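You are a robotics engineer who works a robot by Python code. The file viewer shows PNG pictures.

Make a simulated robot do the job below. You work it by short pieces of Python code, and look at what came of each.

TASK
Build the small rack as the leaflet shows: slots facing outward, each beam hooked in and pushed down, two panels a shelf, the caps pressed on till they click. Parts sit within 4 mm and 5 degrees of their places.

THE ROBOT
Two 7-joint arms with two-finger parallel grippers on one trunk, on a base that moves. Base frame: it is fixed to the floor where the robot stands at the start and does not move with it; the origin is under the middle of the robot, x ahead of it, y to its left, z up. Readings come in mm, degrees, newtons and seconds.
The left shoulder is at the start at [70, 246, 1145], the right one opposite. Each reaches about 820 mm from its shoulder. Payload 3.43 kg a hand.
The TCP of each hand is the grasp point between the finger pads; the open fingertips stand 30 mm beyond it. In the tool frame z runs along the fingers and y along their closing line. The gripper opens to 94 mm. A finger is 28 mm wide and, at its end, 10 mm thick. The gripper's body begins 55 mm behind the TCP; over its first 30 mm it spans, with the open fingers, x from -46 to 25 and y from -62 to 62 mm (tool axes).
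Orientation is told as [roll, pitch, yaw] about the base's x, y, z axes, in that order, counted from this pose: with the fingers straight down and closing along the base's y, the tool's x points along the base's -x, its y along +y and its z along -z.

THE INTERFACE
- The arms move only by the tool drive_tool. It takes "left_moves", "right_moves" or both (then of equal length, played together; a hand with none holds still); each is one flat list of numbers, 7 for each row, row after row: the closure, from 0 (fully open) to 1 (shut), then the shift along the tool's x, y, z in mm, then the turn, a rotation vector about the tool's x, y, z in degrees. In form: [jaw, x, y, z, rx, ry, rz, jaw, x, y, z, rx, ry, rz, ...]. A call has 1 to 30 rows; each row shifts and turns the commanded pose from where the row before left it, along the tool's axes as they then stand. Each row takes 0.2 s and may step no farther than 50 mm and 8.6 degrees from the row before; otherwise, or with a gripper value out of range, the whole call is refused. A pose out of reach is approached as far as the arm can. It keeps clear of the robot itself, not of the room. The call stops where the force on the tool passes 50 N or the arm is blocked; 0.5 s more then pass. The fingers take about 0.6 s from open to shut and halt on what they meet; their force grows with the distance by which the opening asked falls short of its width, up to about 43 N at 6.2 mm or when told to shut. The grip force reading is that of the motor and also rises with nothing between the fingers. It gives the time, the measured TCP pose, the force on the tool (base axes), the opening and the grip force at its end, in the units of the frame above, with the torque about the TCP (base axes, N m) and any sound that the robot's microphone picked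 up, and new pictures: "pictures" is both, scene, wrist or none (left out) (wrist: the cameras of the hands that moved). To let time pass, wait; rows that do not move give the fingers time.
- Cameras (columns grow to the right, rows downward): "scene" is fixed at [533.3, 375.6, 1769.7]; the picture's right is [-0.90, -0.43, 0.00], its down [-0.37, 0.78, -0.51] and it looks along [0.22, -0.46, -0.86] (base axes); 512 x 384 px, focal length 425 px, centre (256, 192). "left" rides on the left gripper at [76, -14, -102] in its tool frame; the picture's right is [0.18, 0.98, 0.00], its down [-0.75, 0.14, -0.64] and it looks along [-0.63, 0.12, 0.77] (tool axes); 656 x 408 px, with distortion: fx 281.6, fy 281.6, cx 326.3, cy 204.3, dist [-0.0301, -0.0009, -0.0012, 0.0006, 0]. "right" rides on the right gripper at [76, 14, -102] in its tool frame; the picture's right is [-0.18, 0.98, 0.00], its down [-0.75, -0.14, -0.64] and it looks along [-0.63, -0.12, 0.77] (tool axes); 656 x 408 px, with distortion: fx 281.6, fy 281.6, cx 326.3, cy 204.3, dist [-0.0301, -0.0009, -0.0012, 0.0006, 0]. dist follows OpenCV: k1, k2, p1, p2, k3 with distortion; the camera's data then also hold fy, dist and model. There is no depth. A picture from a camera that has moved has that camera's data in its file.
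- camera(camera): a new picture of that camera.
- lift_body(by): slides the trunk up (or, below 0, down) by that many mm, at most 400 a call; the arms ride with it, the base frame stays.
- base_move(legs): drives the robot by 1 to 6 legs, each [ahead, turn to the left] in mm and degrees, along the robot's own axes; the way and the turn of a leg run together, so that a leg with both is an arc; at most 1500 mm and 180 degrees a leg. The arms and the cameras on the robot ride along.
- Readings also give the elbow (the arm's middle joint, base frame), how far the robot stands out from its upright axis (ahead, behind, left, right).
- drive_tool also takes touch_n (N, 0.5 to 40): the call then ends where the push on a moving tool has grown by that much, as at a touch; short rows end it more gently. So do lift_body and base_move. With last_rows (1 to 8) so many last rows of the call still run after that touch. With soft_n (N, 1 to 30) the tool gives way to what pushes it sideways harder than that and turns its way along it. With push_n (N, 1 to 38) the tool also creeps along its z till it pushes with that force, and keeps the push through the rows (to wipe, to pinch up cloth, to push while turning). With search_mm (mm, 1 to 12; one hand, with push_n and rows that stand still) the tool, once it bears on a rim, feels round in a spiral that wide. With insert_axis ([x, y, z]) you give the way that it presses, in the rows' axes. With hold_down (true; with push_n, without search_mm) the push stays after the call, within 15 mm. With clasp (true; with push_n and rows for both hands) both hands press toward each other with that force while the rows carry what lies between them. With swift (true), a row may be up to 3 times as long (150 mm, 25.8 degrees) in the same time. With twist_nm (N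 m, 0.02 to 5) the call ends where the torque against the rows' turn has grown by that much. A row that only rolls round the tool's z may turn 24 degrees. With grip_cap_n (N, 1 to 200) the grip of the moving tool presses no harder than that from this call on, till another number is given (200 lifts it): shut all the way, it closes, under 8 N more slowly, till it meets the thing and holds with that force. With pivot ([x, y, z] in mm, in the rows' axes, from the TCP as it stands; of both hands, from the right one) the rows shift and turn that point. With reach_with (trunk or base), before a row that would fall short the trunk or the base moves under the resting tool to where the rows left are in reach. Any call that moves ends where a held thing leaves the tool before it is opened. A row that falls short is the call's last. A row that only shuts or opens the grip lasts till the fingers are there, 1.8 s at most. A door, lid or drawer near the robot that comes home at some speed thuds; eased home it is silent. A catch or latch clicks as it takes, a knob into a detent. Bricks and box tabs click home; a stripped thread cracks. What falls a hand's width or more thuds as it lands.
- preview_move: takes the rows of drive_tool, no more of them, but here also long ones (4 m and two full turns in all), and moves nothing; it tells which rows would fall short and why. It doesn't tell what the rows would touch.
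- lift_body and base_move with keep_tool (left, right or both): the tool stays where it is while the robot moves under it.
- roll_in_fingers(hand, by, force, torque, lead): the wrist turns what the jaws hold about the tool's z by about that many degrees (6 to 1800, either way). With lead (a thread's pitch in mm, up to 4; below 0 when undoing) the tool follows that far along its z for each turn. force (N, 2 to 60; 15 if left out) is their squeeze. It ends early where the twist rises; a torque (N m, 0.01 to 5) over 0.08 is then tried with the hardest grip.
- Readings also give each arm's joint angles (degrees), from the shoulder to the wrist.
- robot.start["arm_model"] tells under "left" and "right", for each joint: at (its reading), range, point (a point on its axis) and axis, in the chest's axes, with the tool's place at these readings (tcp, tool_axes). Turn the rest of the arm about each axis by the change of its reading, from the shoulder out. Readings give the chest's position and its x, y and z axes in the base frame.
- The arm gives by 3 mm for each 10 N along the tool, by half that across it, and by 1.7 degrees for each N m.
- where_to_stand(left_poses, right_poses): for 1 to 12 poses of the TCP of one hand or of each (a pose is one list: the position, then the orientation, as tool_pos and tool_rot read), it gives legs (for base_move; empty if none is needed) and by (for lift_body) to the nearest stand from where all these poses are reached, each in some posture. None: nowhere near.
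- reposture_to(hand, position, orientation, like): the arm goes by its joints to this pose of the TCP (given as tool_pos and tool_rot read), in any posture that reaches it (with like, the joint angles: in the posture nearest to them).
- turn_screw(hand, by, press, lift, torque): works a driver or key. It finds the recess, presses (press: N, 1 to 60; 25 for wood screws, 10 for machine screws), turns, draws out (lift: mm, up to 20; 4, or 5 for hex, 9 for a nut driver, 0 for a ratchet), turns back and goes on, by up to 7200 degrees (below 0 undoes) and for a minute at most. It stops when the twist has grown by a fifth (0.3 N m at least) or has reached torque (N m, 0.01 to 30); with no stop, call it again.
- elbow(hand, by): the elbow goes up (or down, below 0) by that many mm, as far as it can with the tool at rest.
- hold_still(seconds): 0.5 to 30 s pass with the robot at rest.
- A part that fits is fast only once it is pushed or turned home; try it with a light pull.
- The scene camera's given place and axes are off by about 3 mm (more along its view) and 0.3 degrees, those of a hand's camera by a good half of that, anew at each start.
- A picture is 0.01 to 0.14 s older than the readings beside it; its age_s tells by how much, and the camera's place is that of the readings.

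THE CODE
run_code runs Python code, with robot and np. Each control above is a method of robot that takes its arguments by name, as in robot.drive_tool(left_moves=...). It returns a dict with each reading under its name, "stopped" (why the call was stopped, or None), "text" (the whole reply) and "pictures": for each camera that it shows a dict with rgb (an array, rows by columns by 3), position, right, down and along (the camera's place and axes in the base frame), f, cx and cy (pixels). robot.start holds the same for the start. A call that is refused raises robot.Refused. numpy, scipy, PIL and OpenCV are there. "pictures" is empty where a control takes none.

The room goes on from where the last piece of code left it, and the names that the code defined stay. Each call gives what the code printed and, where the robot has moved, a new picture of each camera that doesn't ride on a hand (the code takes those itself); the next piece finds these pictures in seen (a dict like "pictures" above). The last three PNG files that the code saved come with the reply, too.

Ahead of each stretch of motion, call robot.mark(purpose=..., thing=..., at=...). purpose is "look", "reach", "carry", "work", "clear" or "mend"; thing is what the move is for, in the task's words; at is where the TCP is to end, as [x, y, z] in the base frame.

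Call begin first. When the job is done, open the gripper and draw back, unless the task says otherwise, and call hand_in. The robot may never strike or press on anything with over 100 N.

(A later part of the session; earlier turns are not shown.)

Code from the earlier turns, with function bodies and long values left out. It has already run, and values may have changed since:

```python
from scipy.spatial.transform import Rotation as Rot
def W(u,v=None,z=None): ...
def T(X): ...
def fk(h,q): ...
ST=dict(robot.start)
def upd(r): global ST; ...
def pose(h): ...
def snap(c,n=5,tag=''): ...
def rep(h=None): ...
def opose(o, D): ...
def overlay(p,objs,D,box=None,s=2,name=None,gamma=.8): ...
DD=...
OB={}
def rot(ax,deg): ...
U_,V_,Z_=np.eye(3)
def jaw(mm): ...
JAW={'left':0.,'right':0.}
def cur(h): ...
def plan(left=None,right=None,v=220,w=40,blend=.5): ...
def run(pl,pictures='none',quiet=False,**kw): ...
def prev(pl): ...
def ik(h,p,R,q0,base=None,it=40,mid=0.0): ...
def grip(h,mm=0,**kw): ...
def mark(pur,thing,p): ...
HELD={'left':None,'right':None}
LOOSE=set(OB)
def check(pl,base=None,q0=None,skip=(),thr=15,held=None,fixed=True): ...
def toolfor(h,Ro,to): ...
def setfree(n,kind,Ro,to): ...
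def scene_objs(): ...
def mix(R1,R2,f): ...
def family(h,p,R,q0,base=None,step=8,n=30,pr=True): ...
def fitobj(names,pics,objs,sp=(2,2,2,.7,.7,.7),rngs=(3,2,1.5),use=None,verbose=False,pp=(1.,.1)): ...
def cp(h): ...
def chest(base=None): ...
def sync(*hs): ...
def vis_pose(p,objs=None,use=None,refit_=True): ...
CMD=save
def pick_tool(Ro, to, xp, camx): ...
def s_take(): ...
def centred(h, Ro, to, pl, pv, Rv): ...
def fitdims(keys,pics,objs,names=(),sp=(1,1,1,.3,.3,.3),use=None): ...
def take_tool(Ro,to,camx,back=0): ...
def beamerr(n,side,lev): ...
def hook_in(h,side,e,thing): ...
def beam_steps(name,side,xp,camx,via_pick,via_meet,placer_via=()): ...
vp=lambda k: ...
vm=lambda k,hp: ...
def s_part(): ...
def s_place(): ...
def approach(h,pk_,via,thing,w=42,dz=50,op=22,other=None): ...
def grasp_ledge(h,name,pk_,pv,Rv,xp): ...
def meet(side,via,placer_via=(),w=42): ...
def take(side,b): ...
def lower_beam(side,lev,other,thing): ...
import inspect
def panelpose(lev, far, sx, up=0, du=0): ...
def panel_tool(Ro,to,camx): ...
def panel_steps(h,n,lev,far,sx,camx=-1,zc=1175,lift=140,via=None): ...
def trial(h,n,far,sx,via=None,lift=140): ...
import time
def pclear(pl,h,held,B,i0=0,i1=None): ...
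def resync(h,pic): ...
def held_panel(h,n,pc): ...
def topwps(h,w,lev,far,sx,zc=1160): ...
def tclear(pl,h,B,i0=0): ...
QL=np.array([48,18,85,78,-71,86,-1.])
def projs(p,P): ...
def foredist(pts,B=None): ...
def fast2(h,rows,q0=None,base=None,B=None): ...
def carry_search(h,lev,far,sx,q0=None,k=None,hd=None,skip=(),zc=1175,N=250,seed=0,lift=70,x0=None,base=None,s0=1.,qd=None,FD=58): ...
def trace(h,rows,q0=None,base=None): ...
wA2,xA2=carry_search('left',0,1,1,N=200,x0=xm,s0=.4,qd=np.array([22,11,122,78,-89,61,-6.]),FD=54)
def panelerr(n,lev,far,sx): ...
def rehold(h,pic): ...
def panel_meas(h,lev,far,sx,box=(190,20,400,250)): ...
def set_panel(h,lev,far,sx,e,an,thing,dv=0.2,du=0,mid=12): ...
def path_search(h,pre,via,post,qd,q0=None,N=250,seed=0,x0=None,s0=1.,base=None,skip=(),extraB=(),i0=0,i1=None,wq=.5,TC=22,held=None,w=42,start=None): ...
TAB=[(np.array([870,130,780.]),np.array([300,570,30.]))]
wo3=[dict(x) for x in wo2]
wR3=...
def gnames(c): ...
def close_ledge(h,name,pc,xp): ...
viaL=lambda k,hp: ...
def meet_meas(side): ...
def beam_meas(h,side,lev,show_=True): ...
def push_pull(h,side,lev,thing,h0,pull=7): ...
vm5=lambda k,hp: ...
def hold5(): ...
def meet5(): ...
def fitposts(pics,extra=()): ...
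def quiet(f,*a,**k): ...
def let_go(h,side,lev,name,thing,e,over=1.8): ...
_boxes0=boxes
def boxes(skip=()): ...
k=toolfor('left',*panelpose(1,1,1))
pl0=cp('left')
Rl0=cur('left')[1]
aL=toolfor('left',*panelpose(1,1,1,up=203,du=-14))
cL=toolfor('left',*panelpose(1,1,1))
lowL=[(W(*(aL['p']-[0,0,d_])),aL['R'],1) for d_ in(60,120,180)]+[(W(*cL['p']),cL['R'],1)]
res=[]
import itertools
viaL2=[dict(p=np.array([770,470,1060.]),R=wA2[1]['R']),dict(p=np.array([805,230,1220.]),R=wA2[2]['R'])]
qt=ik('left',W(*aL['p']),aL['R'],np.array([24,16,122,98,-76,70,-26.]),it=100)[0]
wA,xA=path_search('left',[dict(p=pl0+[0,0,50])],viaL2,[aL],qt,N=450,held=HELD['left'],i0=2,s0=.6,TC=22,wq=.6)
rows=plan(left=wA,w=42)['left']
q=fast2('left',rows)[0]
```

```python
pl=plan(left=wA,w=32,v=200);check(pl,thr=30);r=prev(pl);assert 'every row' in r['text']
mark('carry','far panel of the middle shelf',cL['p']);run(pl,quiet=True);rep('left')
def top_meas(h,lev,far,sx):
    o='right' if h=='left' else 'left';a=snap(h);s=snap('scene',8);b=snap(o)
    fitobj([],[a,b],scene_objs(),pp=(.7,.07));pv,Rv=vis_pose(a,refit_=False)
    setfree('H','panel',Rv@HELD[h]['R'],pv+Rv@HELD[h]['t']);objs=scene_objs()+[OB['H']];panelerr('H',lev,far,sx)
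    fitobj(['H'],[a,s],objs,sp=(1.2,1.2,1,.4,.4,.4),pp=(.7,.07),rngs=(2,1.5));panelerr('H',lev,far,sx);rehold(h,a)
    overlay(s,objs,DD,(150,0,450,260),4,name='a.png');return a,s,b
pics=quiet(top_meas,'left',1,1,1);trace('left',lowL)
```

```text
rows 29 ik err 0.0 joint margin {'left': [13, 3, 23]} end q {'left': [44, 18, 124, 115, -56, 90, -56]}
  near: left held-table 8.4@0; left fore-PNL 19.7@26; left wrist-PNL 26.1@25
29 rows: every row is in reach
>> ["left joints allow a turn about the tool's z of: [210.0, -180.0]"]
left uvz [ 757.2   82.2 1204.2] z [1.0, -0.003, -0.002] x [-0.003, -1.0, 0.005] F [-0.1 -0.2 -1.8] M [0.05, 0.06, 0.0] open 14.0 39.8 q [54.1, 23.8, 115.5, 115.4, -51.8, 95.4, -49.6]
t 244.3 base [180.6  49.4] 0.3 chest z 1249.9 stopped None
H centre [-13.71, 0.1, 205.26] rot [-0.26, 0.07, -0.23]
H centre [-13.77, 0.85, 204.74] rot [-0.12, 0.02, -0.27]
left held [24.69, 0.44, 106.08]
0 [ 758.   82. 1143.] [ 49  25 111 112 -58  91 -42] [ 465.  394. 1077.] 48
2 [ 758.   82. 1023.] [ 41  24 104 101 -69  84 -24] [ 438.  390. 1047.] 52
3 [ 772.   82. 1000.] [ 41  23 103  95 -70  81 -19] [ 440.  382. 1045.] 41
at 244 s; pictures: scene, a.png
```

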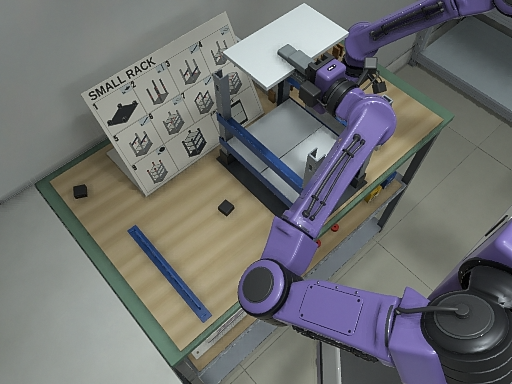

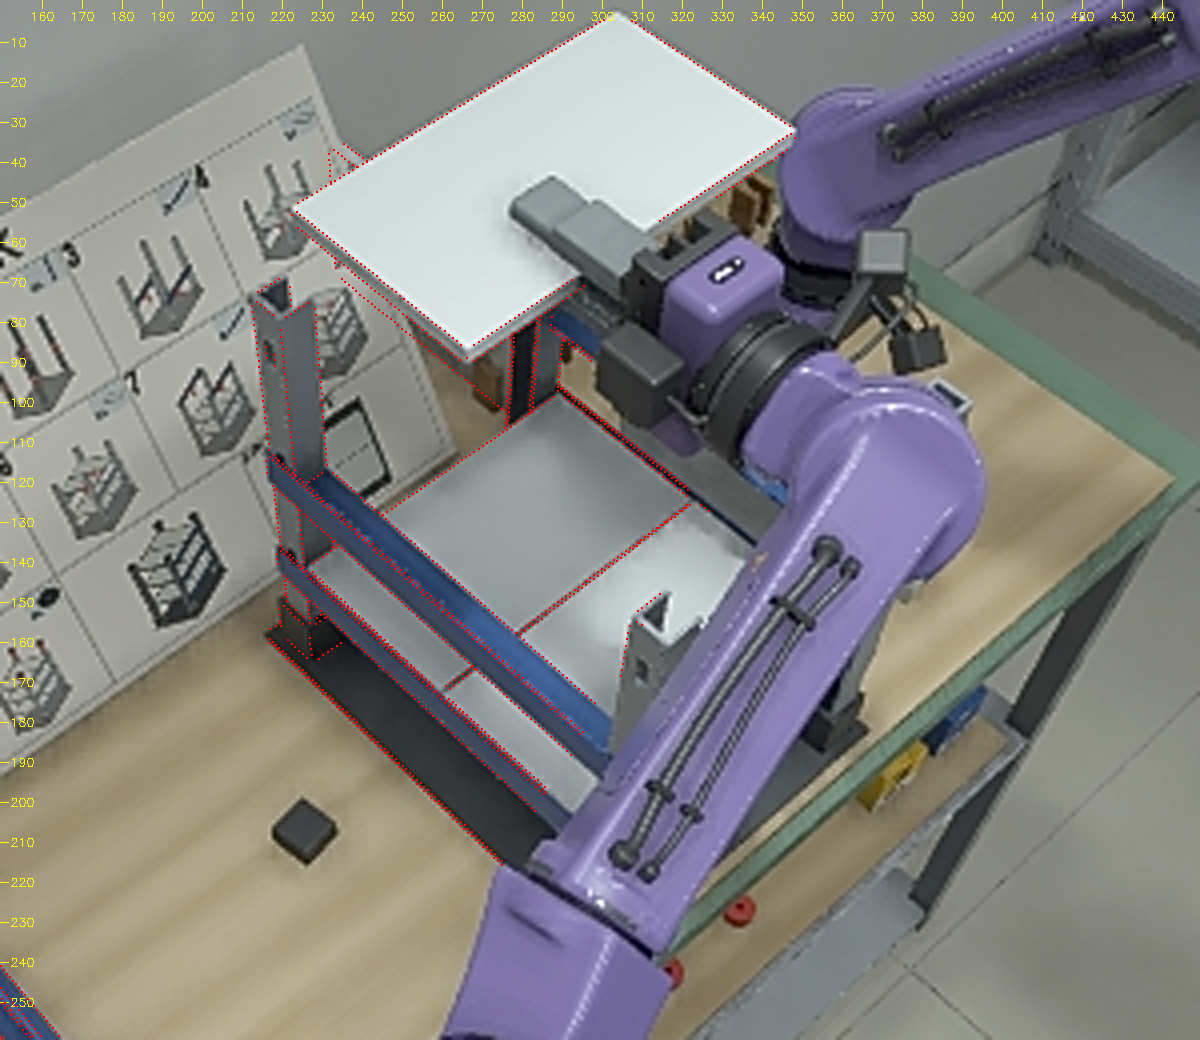

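```python
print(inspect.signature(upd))
mark('carry','far panel of the middle shelf',cL['p'])
r=robot.elbow(hand='left',by=-60);upd(r);rep('left');trace('left',lowL)
wd=[toolfor('left',*panelpose(1,1,1,up=u_,du=d_)) for u_,d_ in((150,-16),(65,-16),(17,-6))];wd[0]['p']=wd[0]['p']+[0,3,0];wd[1]['p']=wd[1]['p']+[0,3,0];wd[2]['v']=110;wd[2]['p']=wd[2]['p']+[0,1.5,0]
pl=plan(left=wd,v=180);check(pl,thr=20)
```

```text
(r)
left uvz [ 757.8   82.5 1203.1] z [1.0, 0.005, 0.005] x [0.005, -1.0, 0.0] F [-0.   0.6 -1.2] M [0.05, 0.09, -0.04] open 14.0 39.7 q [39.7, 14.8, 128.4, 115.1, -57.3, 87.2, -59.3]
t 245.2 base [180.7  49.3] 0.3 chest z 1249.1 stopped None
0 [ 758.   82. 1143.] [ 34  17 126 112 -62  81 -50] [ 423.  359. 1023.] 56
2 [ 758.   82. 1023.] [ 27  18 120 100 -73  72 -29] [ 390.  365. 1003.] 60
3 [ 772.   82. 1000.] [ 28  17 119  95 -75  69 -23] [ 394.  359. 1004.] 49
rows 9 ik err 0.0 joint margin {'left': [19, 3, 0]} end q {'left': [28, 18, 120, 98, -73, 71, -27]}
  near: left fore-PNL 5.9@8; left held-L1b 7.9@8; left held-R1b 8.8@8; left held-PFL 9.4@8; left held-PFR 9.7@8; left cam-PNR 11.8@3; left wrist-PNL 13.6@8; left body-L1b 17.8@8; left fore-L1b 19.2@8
at 245 s; pictures: scene
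```

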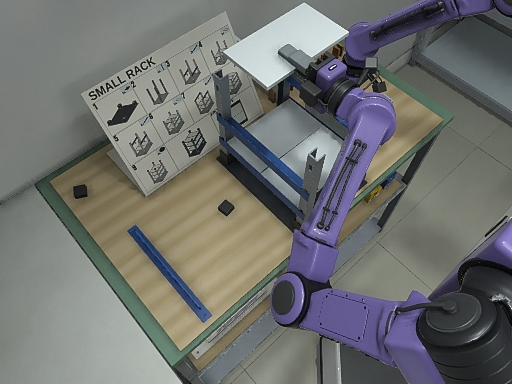

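```python
run(pl,quiet=True);rep('left');e,an,pics=quiet(panel_meas,'left',1,1,1)
```

```text
>> ["left joints allow a turn about the tool's z of: [150.0, -200.0]"]
left uvz [ 766.9   82.7 1016.7] z [1.0, 0.003, 0.005] x [0.003, -1.0, -0.0] F [-0.2 -0.1 -2.3] M [0.04, 0.07, -0.01] open 14.0 39.7 q [27.9, 18.6, 118.9, 98.1, -73.6, 71.3, -25.8]
t 247.4 base [180.6  49.4] 0.3 chest z 1250.4 stopped None
H centre [-4.87, 1.92, 16.56] rot [-0.02, -0.37, 0.12]
H centre [-4.84, 1.1, 16.57] rot [-0.1, -0.36, 0.22]
at 247 s; pictures: scene, a.png, b.png
```

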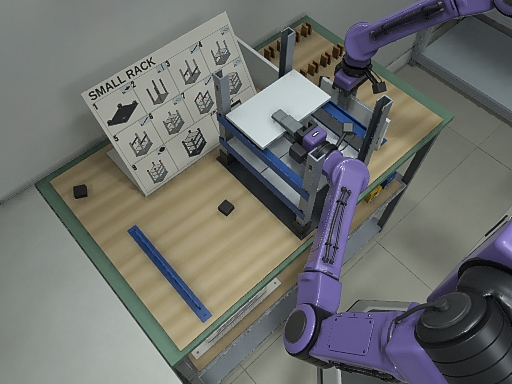

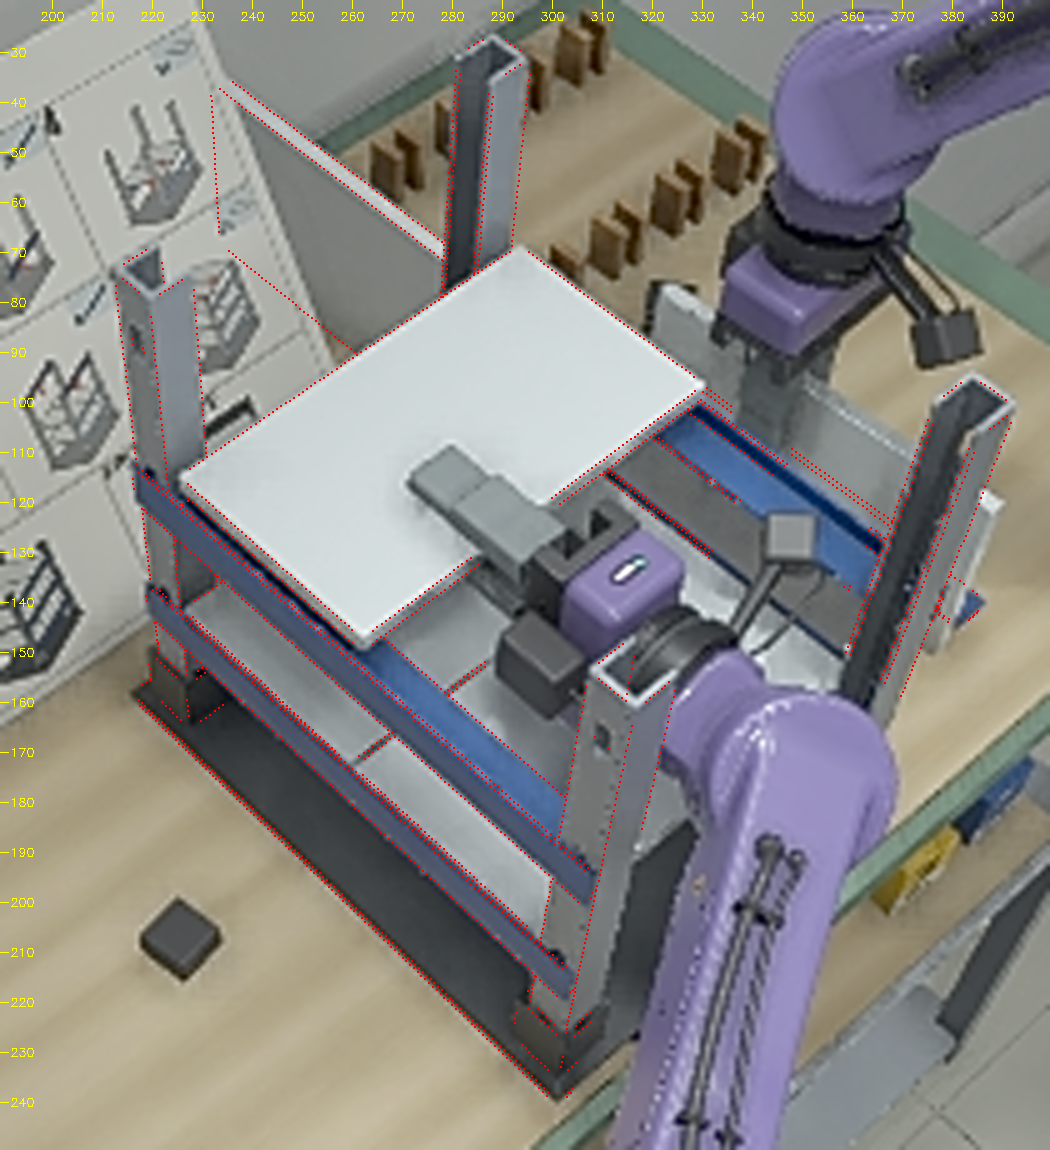

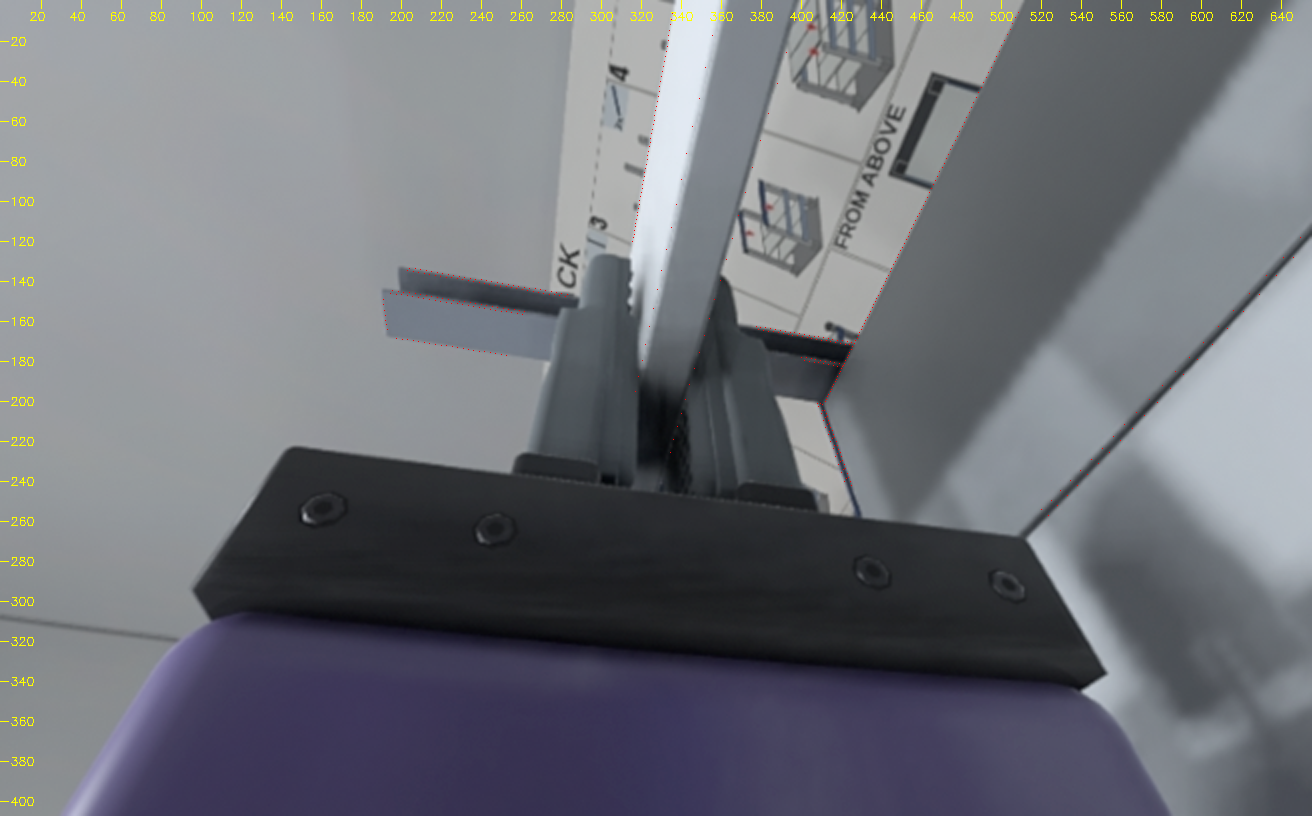

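```python
r=set_panel('left',1,1,1,e+[0,.3,0],an,'far panel of the middle shelf',dv=0,du=-.3);e,an,pics=quiet(panel_meas,'left',1,1,1)
```

```text
>> ["left joints allow a turn about the tool's z of: [210.0, -200.0]", "stopped in row 6 (left hand): the force on the tool changed by as much as was asked; the commanded pose now lies on the row's line, as far along as the tool got"]
left err [-0.1 -0.7  1.7] [0.06, -0.42, 0.19]
left uvz [770.8  80.4 999.6] z [1.0, 0.003, 0.002] x [0.003, -1.0, -0.0] F [-0.3  0.4  0.7] M [0.02, 0.01, -0.02] open 14.0 40.2 q [27.9, 17.7, 118.5, 94.7, -74.9, 69.9, -22.9]
t 249.4 base [180.7  49.3] 0.3 chest z 1248.4 stopped stopped in row 6 (left hand): the force on the tool changed by as much as was asked; the commanded pose now lies on the row's line, as far along as the tool got
travel [  3.9  -2.4 -17.1] wanted [  4.6  -1.3 -16.3]
H centre [-0.37, 0.17, -0.32] rot [0.03, -0.04, -0.02]
H centre [-0.25, -0.17, -0.14] rot [0.04, -0.06, 0.02]
at 249 s; pictures: scene, a.png, b.png
```

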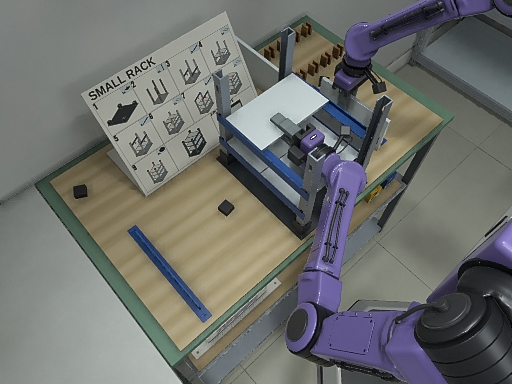

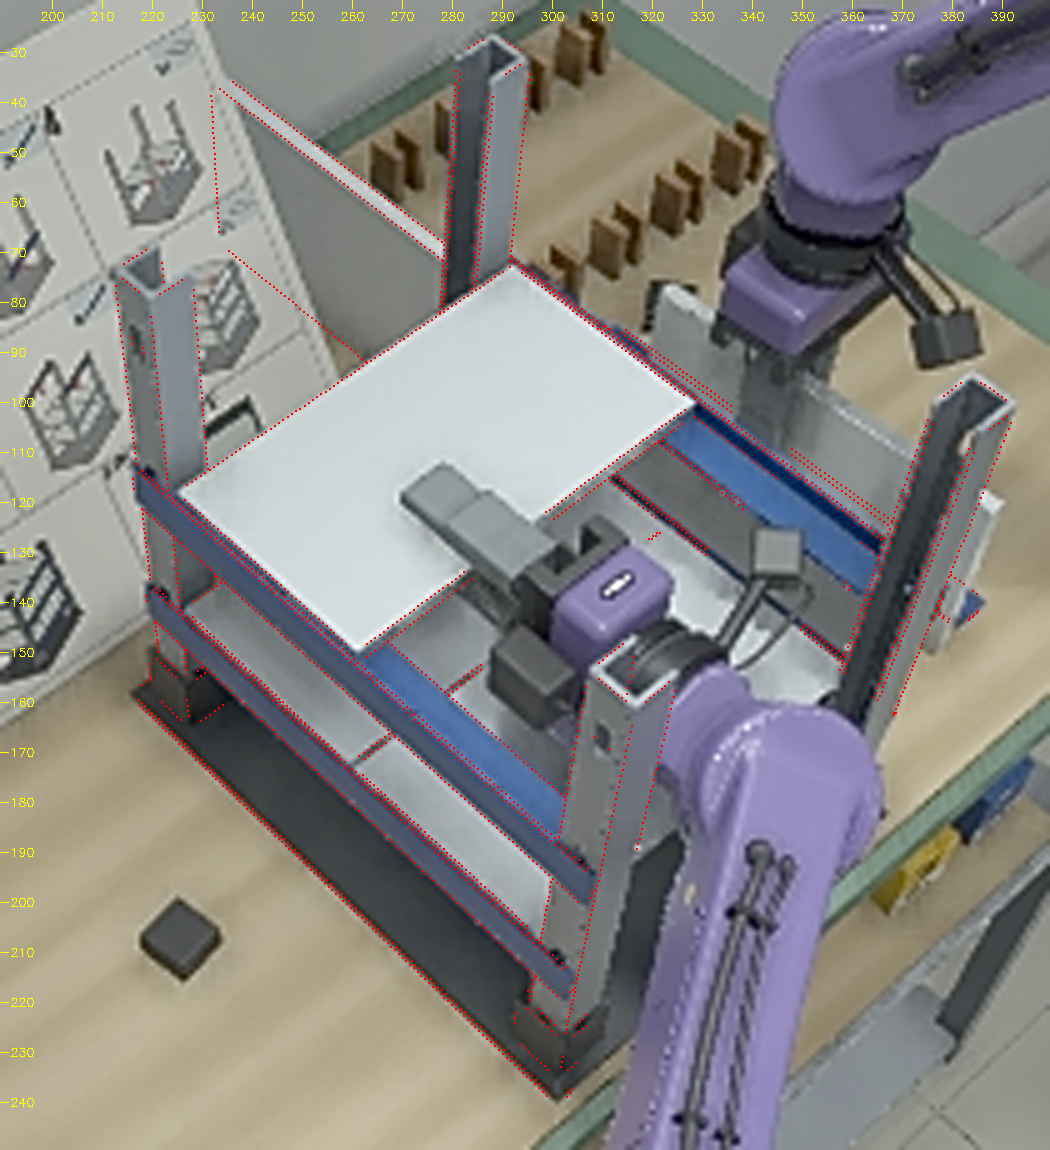

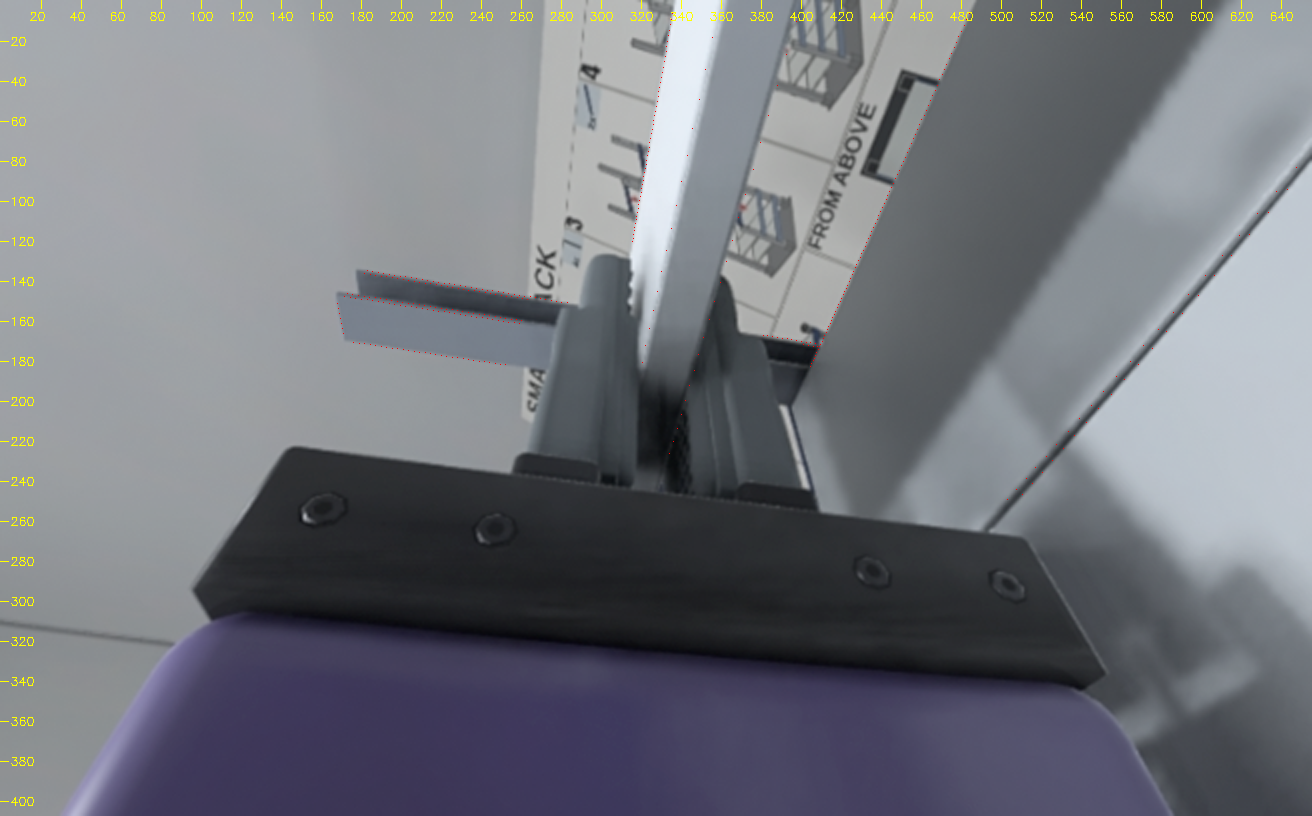

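```python
setfree('S1f','panel',*opose(OB['H'],DD));LOOSE.add('S1f');sync('left')
pk3=pick_tool(*opose(OB['m3'],DD),-42,-1);print(pk3['p'])
pl0=cp('left');hv3=dict(pk3,p=pk3['p']+[0,0,50],j=jaw(22))
pre=[dict(p=pl0+[-60,5,0],v=150),dict(p=pl0+[-150,9,0]),dict(p=pl0+[-205,14,-5])]
via=[dict(p=np.array([535,175,965.]),R=wo3[3]['R']),dict(p=np.array([620,360,970.]),R=wo3[4]['R'])]
HL=HELD['left']
wo,xo=path_search('left',pre,via,[dict(pk3,p=pk3['p']+[-8,-8,85],j=jaw(22)),hv3],np.array([90,48,50,72,-60,-66,35.]),N=400,extraB=TAB,i0=7,s0=.5,TC=30)
trace('left',plan(left=wo,w=42)['left'])
```

```text
[703.9 468.7 845.3]
left end q [ 97  59  52  82 -61 -70  38] elbow [ 419.  534. 1251.] clear 34 99 fore 56 margin 13 dq 16 err 0.0 rows 32 L 769 J 101.7
time 28 [[711.0, 85.0, 1000.0], [621.0, 89.0, 1000.0], [566.0, 94.0, 995.0], [525.0, 165.0, 837.0], [600.0, 328.0, 973.0], [696.0, 461.0, 930.0], [704.0, 469.0, 895.0]]
0 [ 764.   81. 1000.] [ 27  18 118  96 -75  71 -24] [ 392.  362. 1003.] 56
2 [ 716.   85. 1000.] [ 22  21 117 105 -80  76 -27] [365. 379. 994.] 95
4 [635.  89. 999.] [ 12  26 114 117 -90  83 -31] [318. 399. 985.] 166
6 [570.  97. 987.] [  6  33 109 125 -95  84 -31] [284. 432. 993.] 223
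8 [557. 110. 960.] [ 10  47 105 130 -81  70 -24] [ 294.  489. 1034.] 224
10 [549. 123. 931.] [ 16  58 102 131 -67  49 -16] [ 305.  529. 1081.] 213
12 [542. 136. 902.] [ 24  66  99 129 -53  26 -12] [ 313.  549. 1116.] 202
14 [534. 148. 873.] [ 43  68  84 123 -31   5 -18] [ 340.  554. 1146.] 190
16 [529. 164. 849.] [ 69  63  59 115 -22 -13 -13] [ 388.  543. 1178.] 178
18 [546. 211. 875.] [ 78  68  56 112 -20 -32  -8] [ 375.  556. 1204.] 207
20 [575. 274. 928.] [ 84  76  59 107 -14 -53  -6] [ 342.  572. 1223.] 267
22 [604. 331. 965.] [ 90  79  61 101 -12 -69  -1] [ 332.  576. 1234.] 319
24 [631. 371. 959.] [ 96  77  60  98 -27 -70  12] [ 340.  574. 1242.] 326
26 [657. 407. 948.] [100  73  58  95 -43 -72  26] [ 360.  567. 1251.] 318
28 [684. 444. 935.] [102  66  54  90 -56 -74  37] [ 389.  553. 1260.] 307
30 [702. 467. 904.] [ 98  60  52  83 -61 -71  39] [ 415.  537. 1255.] 308
31 [704. 469. 895.] [ 97  59  52  82 -61 -70  38] [ 419.  534. 1251.] 311
at 249 s; pictures: none, as the robot has not moved
```

```python
p0r=cp('right');aR=toolfor('right',*panelpose(1,0,-1,up=165,du=16))
viaR=[dict(p=np.array([790,-235,1165.]),R=wR3[1]['R']),dict(p=np.array([758,-55,1215.]),R=wR3[2]['R'])]
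wR,xR=path_search('right',[dict(p=p0r+[0,-3,110])],viaR,[dict(aR,p=aR['p']+[0,0,40]),aR],np.array([68,27,90,129,-65,124,-47.]),N=350,held=HELD['right'],i0=3,i1=-2,s0=.35,TC=20,wq=.25)
print([np.round(T(x['R'][:,2]),2).tolist() for x in wR[1:3]])
HELD['left']=None;j0=JAW['left'];JAW['left']=jaw(32)
pl=plan(left=wo,right=wR,w=42);trace('right',pl['right']);check(pl,thr=30);r=prev(pl)
HELD['left']=HL;JAW['left']=j0
```

```text
right end q [ 69  27  91 128 -65 125 -48] elbow [ 504. -302. 1150.] clear 32 28 fore 102 margin 12 dq 19 err 0.0 rows 24 L 600 J 77.7
time 21 [[775.0, -167.0, 1026.0], [773.0, -228.0, 1165.0], [773.0, -3.0, 1224.0], [663.0, 31.0, 1205.0], [663.0, 31.0, 1165.0]]
[[0.27, 0.5, -0.82], [0.51, 0.86, -0.06]]
0 [ 775. -164.  923.] [112  11  19  72 -18 -53  32] [ 528. -239. 1329.] 152
2 [ 775. -166.  972.] [119  12  20  76 -16 -57  33] [ 515. -245. 1360.] 157
4 [ 775. -172. 1031.] [126  16  21  79 -14 -61  33] [ 494. -264. 1393.] 192
6 [ 775. -191. 1080.] [133  26  22  84 -12 -60  28] [ 463. -313. 1410.] 257
8 [ 774. -212. 1128.] [139  37  23  87  -9 -60  24] [ 428. -361. 1410.] 308
10 [ 773. -212. 1166.] [142  46  26  89  -5 -57  21] [ 404. -393. 1399.] 334
12 [ 773. -165. 1182.] [140  50  32  95  -3 -47  17] [ 399. -406. 1385.] 307
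14 [ 773. -113. 1195.] [134  53  40 100   0 -34   9] [ 405. -414. 1364.] 267
16 [ 773.  -61. 1209.] [121  55  55 104   5 -21  -3] [ 421. -418. 1329.] 221
18 [ 770.  -14. 1220.] [ 99  55  77 107   9  -8 -19] [ 440. -416. 1273.] 170
20 [ 754.    3. 1220.] [ 82  56  95 116   3  14 -29] [ 439. -417. 1224.] 131
22 [ 732.   10. 1217.] [ 72  53 103 125 -12  38 -30] [ 441. -410. 1193.] 106
24 [ 711.   16. 1213.] [ 69  48 103 130 -26  64 -33] [ 456. -390. 1176.] 105
26 [ 690.   23. 1209.] [ 68  39 101 132 -41  91 -40] [ 479. -356. 1164.] 122
28 [ 669.   29. 1202.] [ 69  30  97 131 -56 117 -49] [ 502. -314. 1159.] 125
30 [ 663.   31. 1172.] [ 68  27  93 129 -65 125 -50] [ 503. -301. 1146.] 117
31 [ 663.   31. 1165.] [ 67  27  92 128 -66 124 -49] [ 501. -302. 1144.] 116
rows 32 ik err 0.0 joint margin {'left': [13, 4, 10], 'right': [12, 4, 26]} end q {'left': [97, 59, 52, 82, -61, -70, 38], 'right': [67, 27, 92, 128, -66, 124, -49]}
  near: right held-table 6.8@0; left fore-PNL 8.3@0; left cam-PNR 10.7@1; left body-PNL 10.8@3; left finger-S1f 11.0@0; left tip-S1f 11.1@1; left cam-R1b 13.1@0; left body-L1b 14.6@2; left wrist-PNL 15.6@0; right held-m4 16.7@0; left fore-L1b 20.7@0; left tip-table 23.7@17; left finger-table 26.8@17; right body-PNR 26.8@31; left flange-PNL 27.1@2
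32 rows: every row is in reach
at 249 s; pictures: scene
```

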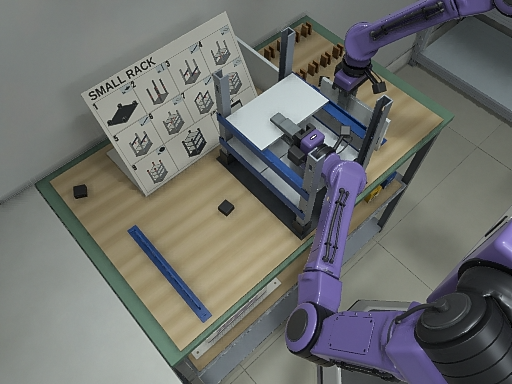

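```python
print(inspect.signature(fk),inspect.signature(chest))
def fkw(h,q,base=None):
    t,Q,P_,ax=fk(h,np.array(q,float));c=np.array(ST['chest position']);A=np.array(ST['chest axes']).T
    return c+A@t,A@Q
pp_,RR_=fkw('left',ST['left_joint angles']);print(T(pp_),T(pose('left')[0]),np.round(RR_-pose('left')[1],2))
qa=np.array([6,33,109,125,-95,84,-31.]);qb=ik('left',W(*(pk3['p']+[0,0,90])),pk3['R'],np.array([80,60,70,85,-60,-75,35.]),it=100)[0];print(qb.round())
for f_ in np.linspace(0,1,11):
    pp_,RR_=fkw('left',qa+(qb-qa)*f_);print(round(f_,1),T(pp_).round(),np.round(T(RR_[:,2]),2).tolist())
```

```text
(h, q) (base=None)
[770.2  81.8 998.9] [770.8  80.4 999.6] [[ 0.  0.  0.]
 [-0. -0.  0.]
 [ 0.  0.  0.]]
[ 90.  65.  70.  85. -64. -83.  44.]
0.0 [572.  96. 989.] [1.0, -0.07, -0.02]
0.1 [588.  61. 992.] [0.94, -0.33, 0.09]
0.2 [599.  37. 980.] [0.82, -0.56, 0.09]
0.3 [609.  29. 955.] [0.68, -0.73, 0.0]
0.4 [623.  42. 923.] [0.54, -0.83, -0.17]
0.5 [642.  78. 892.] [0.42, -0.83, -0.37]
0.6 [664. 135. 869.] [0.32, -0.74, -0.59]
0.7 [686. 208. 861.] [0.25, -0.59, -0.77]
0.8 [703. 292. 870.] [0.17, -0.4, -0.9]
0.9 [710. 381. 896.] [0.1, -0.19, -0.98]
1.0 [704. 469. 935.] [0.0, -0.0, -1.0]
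at 249 s; pictures: none, as the robot has not moved
```

```python
def path_search(h,pre,via,post,qd,q0=None,N=250,seed=0,x0=None,s0=1.,base=None,skip=(),extraB=(),i0=0,i1=None,wq=.5,TC=22,held=None,w=42,start=None,ps=35,wl=.05,DQ=14,FD=44):
    rng=np.random.default_rng(seed);B=boxes(skip)+list(extraB);n=len(via)*6;save=dict(CMD)
    if start is not None: CMD[h]=(W(*start['p']),start['R'])
    def wps(x): return list(pre)+[dict(v_,p=v_['p']+x[6*i:6*i+3]*ps,R=Rot.from_rotvec(np.radians(x[6*i+3:6*i+6]*15)).as_matrix()@v_['R']) for i,v_ in enumerate(via)]+list(post)
    def cost(x,pr=False):
        pl=plan(**{h:wps(x)},w=w);rows=pl[h];nr=len(rows);q,mm,me,dq,fd,pts=fast2(h,rows,q0,base,B[:4]);c2=tclear({h:rows[i0:i1]},h,B);c=99 if held is None else pclear({h:rows[i0:i1]},h,held,B)
        L=sum(np.linalg.norm(rows[i+1][0]-rows[i][0]) for i in range(nr-1))
        J=max(0,FD-fd)*3+max(0,TC-c2)*4+max(0,25-c)*4+max(0,dq-DQ)*2+max(0,12-mm)*3+me*5+nr*1.5+max(0,nr-30)*5+L*wl+.2*x@x+wq*np.linalg.norm(q-qd)
        if pr: print(h,'end q',np.round(q).astype(int),'elbow',pts[3].round(),'clear',round(c2),round(c),'fore',round(fd),'margin',round(mm),'dq',round(dq),'err',round(me,1),'rows',nr,'L',round(L),'J',round(J,1))
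        return J
    try:
        m=np.zeros(n) if x0 is None else x0.copy();sg=np.ones(n)*s0;best=(cost(m),m);t0=time.time()
        for it in range(N//25):
            X=m+sg*rng.standard_normal((25,n));C=np.array([cost(x) for x in X]);o=np.argsort(C)[:6]
            if C[o[0]]<best[0]: best=(C[o[0]],X[o[0]])
            sg=.7*sg+.3*np.sqrt(((X[o]-m)**2).mean(0));m=X[o].mean(0)
        cost(best[1],True);ww=wps(best[1]);print('time',round(time.time()-t0),[np.round(x['p']).tolist() for x in ww if 'p' in x],[np.round(T(x['R'][:,2]),2).tolist() for x in ww[len(pre):len(pre)+len(via)]])
    finally: CMD.update(save)
    return ww,best[1]
via=[dict(p=np.array([535,175,965.]),R=wo[3]['R']),dict(p=np.array([610,340,955.]),R=wo[4]['R'])]
wo2,xo=path_search('left',pre,via,[dict(pk3,p=pk3['p']+[-8,-8,80],j=jaw(22)),hv3],np.array([90,55,55,78,-60,-70,38.]),N=500,extraB=TAB,i0=7,s0=.8,TC=28,ps=7,wl=.15,wq=.3,DQ=18)
trace('left',plan(left=wo2,w=42)['left'])
```

```text
left end q [ 79  63  79  82 -69 -80  42] elbow [ 402.  543. 1212.] clear 28 99 fore 56 margin 7 dq 17 err 0.0 rows 29 L 643 J 167.3
time 34 [[711.0, 85.0, 1000.0], [621.0, 89.0, 1000.0], [566.0, 94.0, 995.0], [539.0, 174.0, 955.0], [609.0, 340.0, 962.0], [696.0, 461.0, 925.0], [704.0, 469.0, 895.0]] [[0.15, -0.85, -0.5], [0.1, -0.72, -0.69]]
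0 [ 764.   81. 1000.] [ 27  18 118  96 -75  71 -24] [ 392.  362. 1003.] 56
2 [ 715.   85. 1000.] [ 22  21 117 105 -80  76 -27] [365. 379. 994.] 95
4 [634.  89. 999.] [ 12  26 114 117 -90  83 -31] [318. 399. 985.] 167
6 [571.  98. 993.] [  6  33 109 126 -96  84 -32] [284. 434. 994.] 222
8 [560. 113. 986.] [ 11  48 106 133 -83  70 -26] [ 296.  494. 1039.] 222
10 [555. 127. 978.] [ 18  62 104 136 -71  49 -19] [ 305.  540. 1097.] 213
12 [550. 142. 971.] [ 25  72 103 137 -60  26 -12] [ 304.  564. 1146.] 207
14 [545. 157. 963.] [ 40  78  95 134 -46   2 -12] [ 309.  574. 1180.] 200
16 [544. 179. 957.] [ 63  79  79 129 -43 -20  -2] [ 322.  576. 1204.] 197
18 [568. 243. 958.] [ 68  83  81 122 -38 -39   2] [ 308.  581. 1219.] 234
20 [602. 321. 960.] [ 71  84  83 111 -35 -55   5] [ 302.  583. 1226.] 291
22 [634. 375. 952.] [ 75  81  84 104 -46 -65  20] [ 319.  579. 1227.] 309
24 [665. 417. 939.] [ 79  75  82  97 -59 -75  35] [ 351.  569. 1225.] 304
26 [693. 456. 917.] [ 80  67  80  87 -67 -82  43] [ 387.  552. 1219.] 304
28 [704. 469. 895.] [ 79  63  79  82 -69 -80  42] [ 402.  543. 1212.] 311
at 249 s; pictures: none, as the robot has not moved
```

```python
HELD['left']=None;j0=JAW['left'];JAW['left']=jaw(32)
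pl=plan(left=wo2,right=wR,w=42);check(pl,thr=25);r=prev(pl);JAW['left']=j0;assert 'every row' in r['text']
mark('clear','far panel of the middle shelf: let go',wo2[0]['p']);grip('left',32)
pl=plan(left=wo2,right=wR,w=42)
mark('carry','near panel of the middle shelf (the other hand goes on to the next beam)',toolfor('right',*panelpose(1,0,-1))['p']);run(pl,quiet=True);rep()
a,s,b=quiet(top_meas,'right',1,0,-1)
objs=scene_objs()+[OB['H']];fitobj(['S1f','m3'],[a,s,b],objs,sp=(1.2,1.2,1,.4,.4,.4),pp=(.7,.07),rngs=(2,1.5));panelerr('S1f',1,1,1);overlay(b,objs,DD,name='b.png')
```

```text
rows 29 ik err 0.0 joint margin {'left': [7, 4, 11], 'right': [12, 4, 24]} end q {'left': [79, 63, 79, 82, -69, -80, 42], 'right': [67, 27, 91, 128, -66, 125, -49]}
  near: right held-table 7.6@0; left fore-PNL 8.3@0; left cam-PNR 10.7@1; left body-PNL 10.8@3; left finger-S1f 11.0@0; left tip-S1f 11.1@1; left cam-R1b 13.1@0; left body-L1b 14.6@2; left wrist-PNL 15.6@0; right held-m4 16.9@0; left tip-PNL 20.6@11; left fore-L1b 20.8@0
29 rows: every row is in reach
left grip 31.7 0.0 F [-0.2  0.  -0.5] stopped None
>> ["left joints allow a turn about the tool's z of: [210.0, -130.0]", "right joints allow a turn about the tool's z of: [240.0, -210.0]"]
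left uvz [703.6 470.9 894.1] z [-0.009, -0.0, -1.0] x [-1.0, -0.002, 0.009] F [-0.3 -0.9 -0.1] M [0.01, 0.0, 0.0] open 22.3 0.1 q [80.1, 63.0, 76.4, 81.3, -68.4, -79.9, 41.9]
right uvz [ 660.6   29.5 1165.3] z [1.0, -0.005, -0.0] x [0.005, 1.0, -0.003] F [-0.3 -0.2 -1.6] M [-0.06, 0.07, -0.01] open 13.9 41.8 q [69.9, 27.8, 89.3, 128.7, -65.3, 126.0, -47.8]
t 256.4 base [180.7  49.3] 0.3 chest z 1248.4 stopped None
H centre [16.55, -0.99, 165.57] rot [-0.0, 0.02, -0.03]
H centre [18.08, -1.6, 165.14] rot [-0.09, -0.11, -0.05]
right held [25.24, -0.4, 107.01]
S1f.u 877.97(0.69), S1f.v 55.92(0.66), S1f.z 999.86(0.52), S1f.ru 0.01(0.27), S1f.rv 0.11(0.20), S1f.rz 0.02(0.30)
m3.u 745.88(1.20), m3.v 469.94(0.51), m3.a 0.01(0.16)
152 right [-0.13, 0.39, -0.06, 0.05, -0.04, -0.02]
154 left [-0.06, -0.35, 0.65, -0.04, -0.02, -0.01]
S1f centre [-0.43, -0.58, 0.11] rot [0.05, 0.05, 0.04]
at 256 s; pictures: scene, a.png, b.png
```

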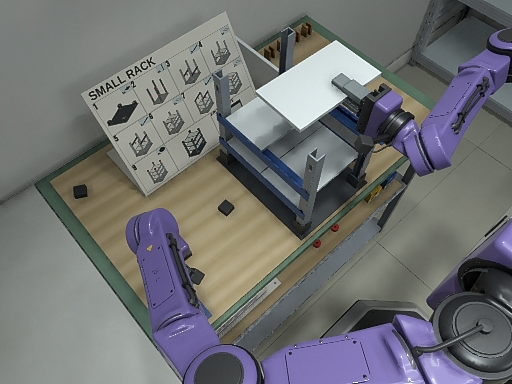

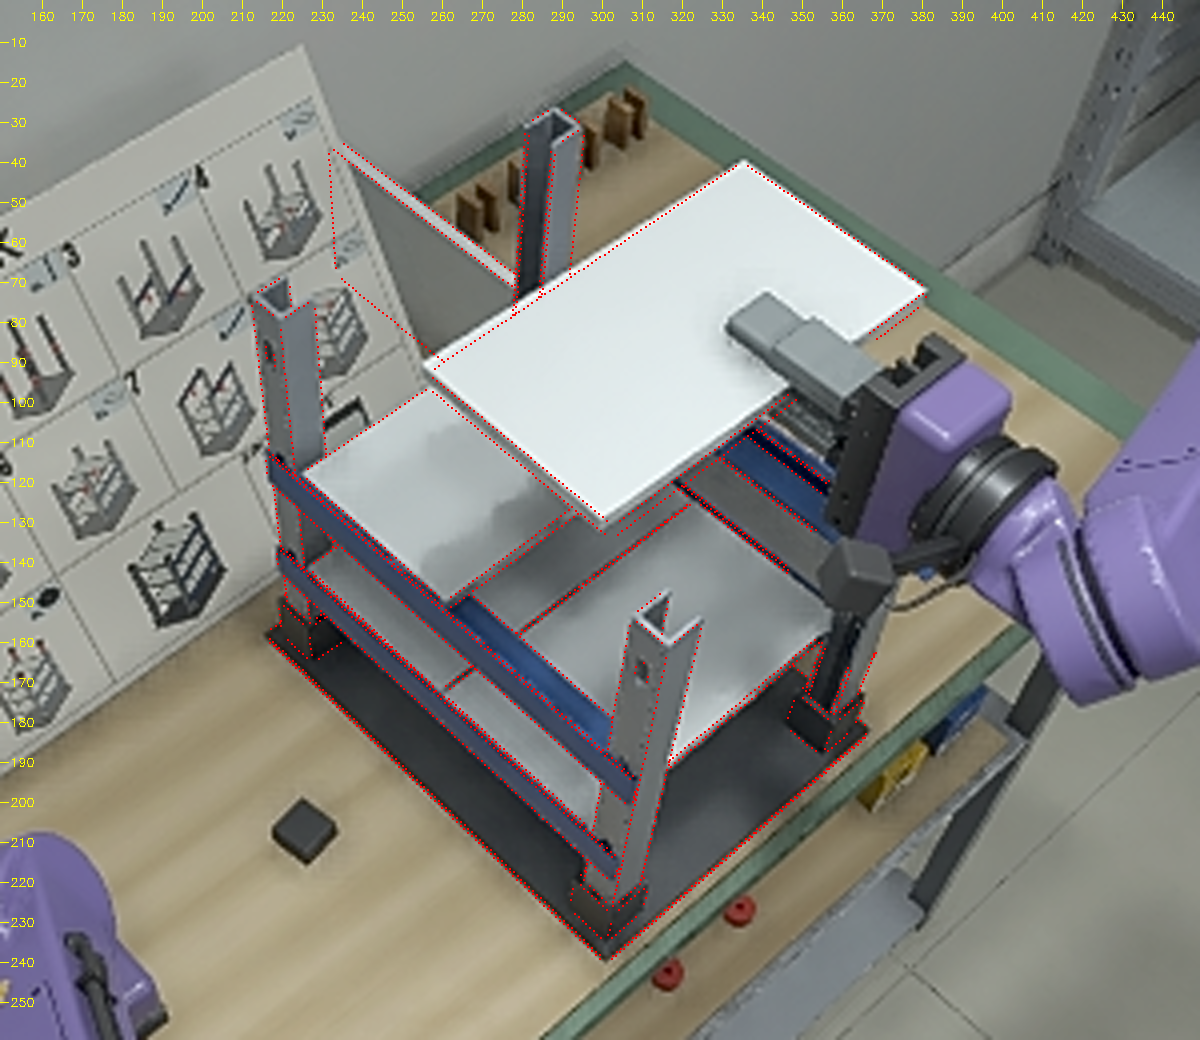

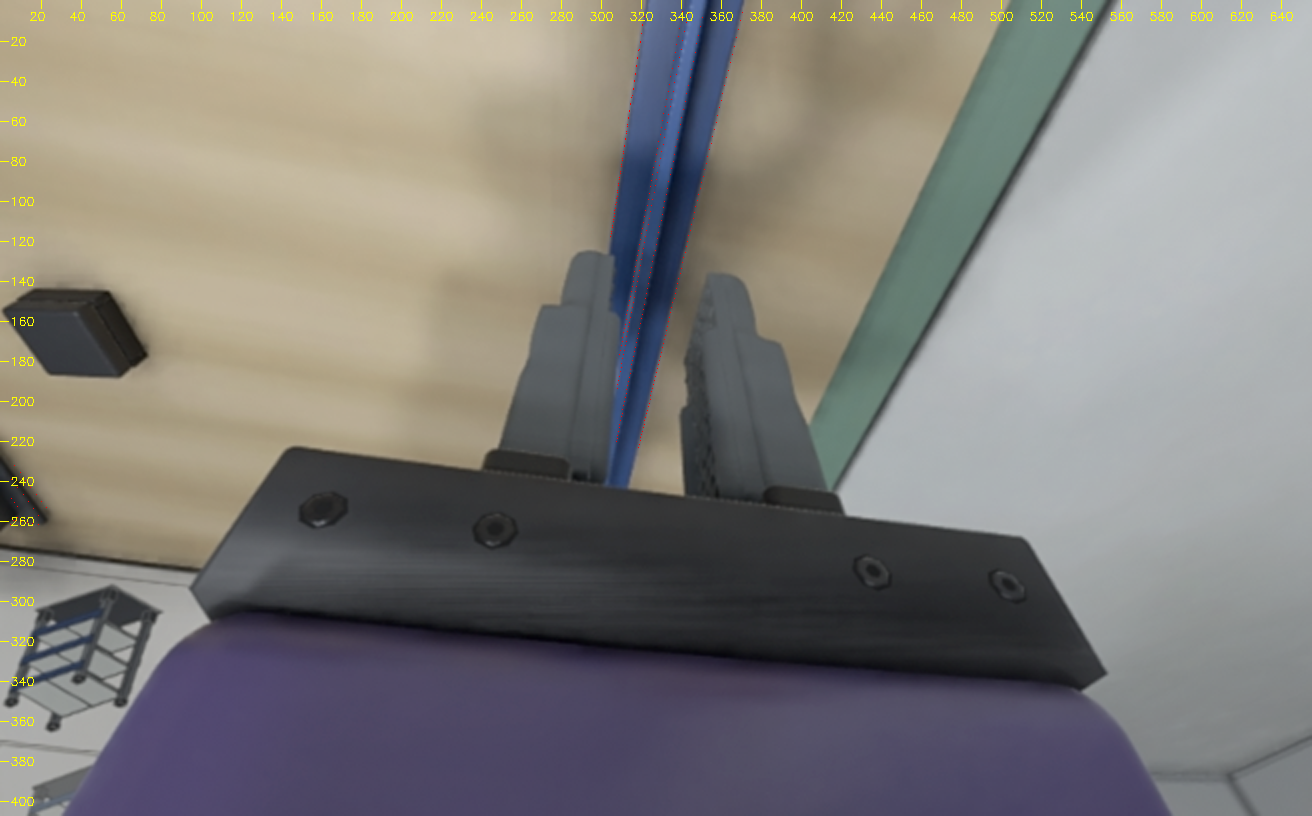

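```python
resync('left',b);pk3=pick_tool(*opose(OB['m3'],DD),-42,-1);print(cp('left')-pk3['p'])
wd=[toolfor('right',*panelpose(1,0,-1,up=u_,du=d_)) for u_,d_ in((70,15),(18,6))];wd[1]['v']=110
pl=plan(right=wd,left=[dict(pk3,v=100)],v=180);check(pl,thr=20);r=prev(pl);assert 'every row' in r['text'];run(pl,quiet=True);rep()
e,an,pics=quiet(panel_meas,'right',1,0,-1)
```

```text
[-0.4  1.5 49.5]
rows 8 ik err 0.0 joint margin {'left': [63, 4, 0], 'right': [16, 4, 0]} end q {'left': [75, 59, 76, 76, -71, -72, 38], 'right': [59, 25, 75, 115, -78, 121, -31]}
  near: left tip-m3 3.0@7; left tip-table 5.0@7; right held-S1f 7.9@7; right held-R1b 8.8@7; right held-PNL 8.9@7; right held-L1b 9.1@7; right held-PNR 9.4@7; left finger-m3 9.4@7; right body-PNR 14.8@1
8 rows: every row is in reach
>> ["left joints allow a turn about the tool's z of: [210.0, -130.0]", "right joints allow a turn about the tool's z of: [200.0, -200.0]"]
left uvz [702.9 467.9 843.6] z [-0.007, -0.0, -1.0] x [-1.0, -0.002, 0.007] F [0. 0. 1.] M [0.0, -0.01, 0.01] open 22.3 0.0 q [73.0, 58.9, 77.7, 75.5, -71.7, -73.3, 38.5]
right uvz [ 650.2   32.5 1017.6] z [1.0, -0.005, 0.002] x [0.005, 1.0, -0.003] F [ 0.1  0.3 -1.9] M [0.0, 0.07, -0.01] open 13.9 42.2 q [58.8, 25.1, 74.9, 115.3, -78.9, 121.8, -30.8]
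t 258.5 base [180.7  49.3] 0.3 chest z 1248.9 stopped None
H centre [6.06, 0.49, 18.55] rot [0.04, -0.09, -0.04]
H centre [6.77, 0.41, 19.16] rot [0.04, -0.07, -0.09]
at 258 s; pictures: scene, a.png, b.png
```

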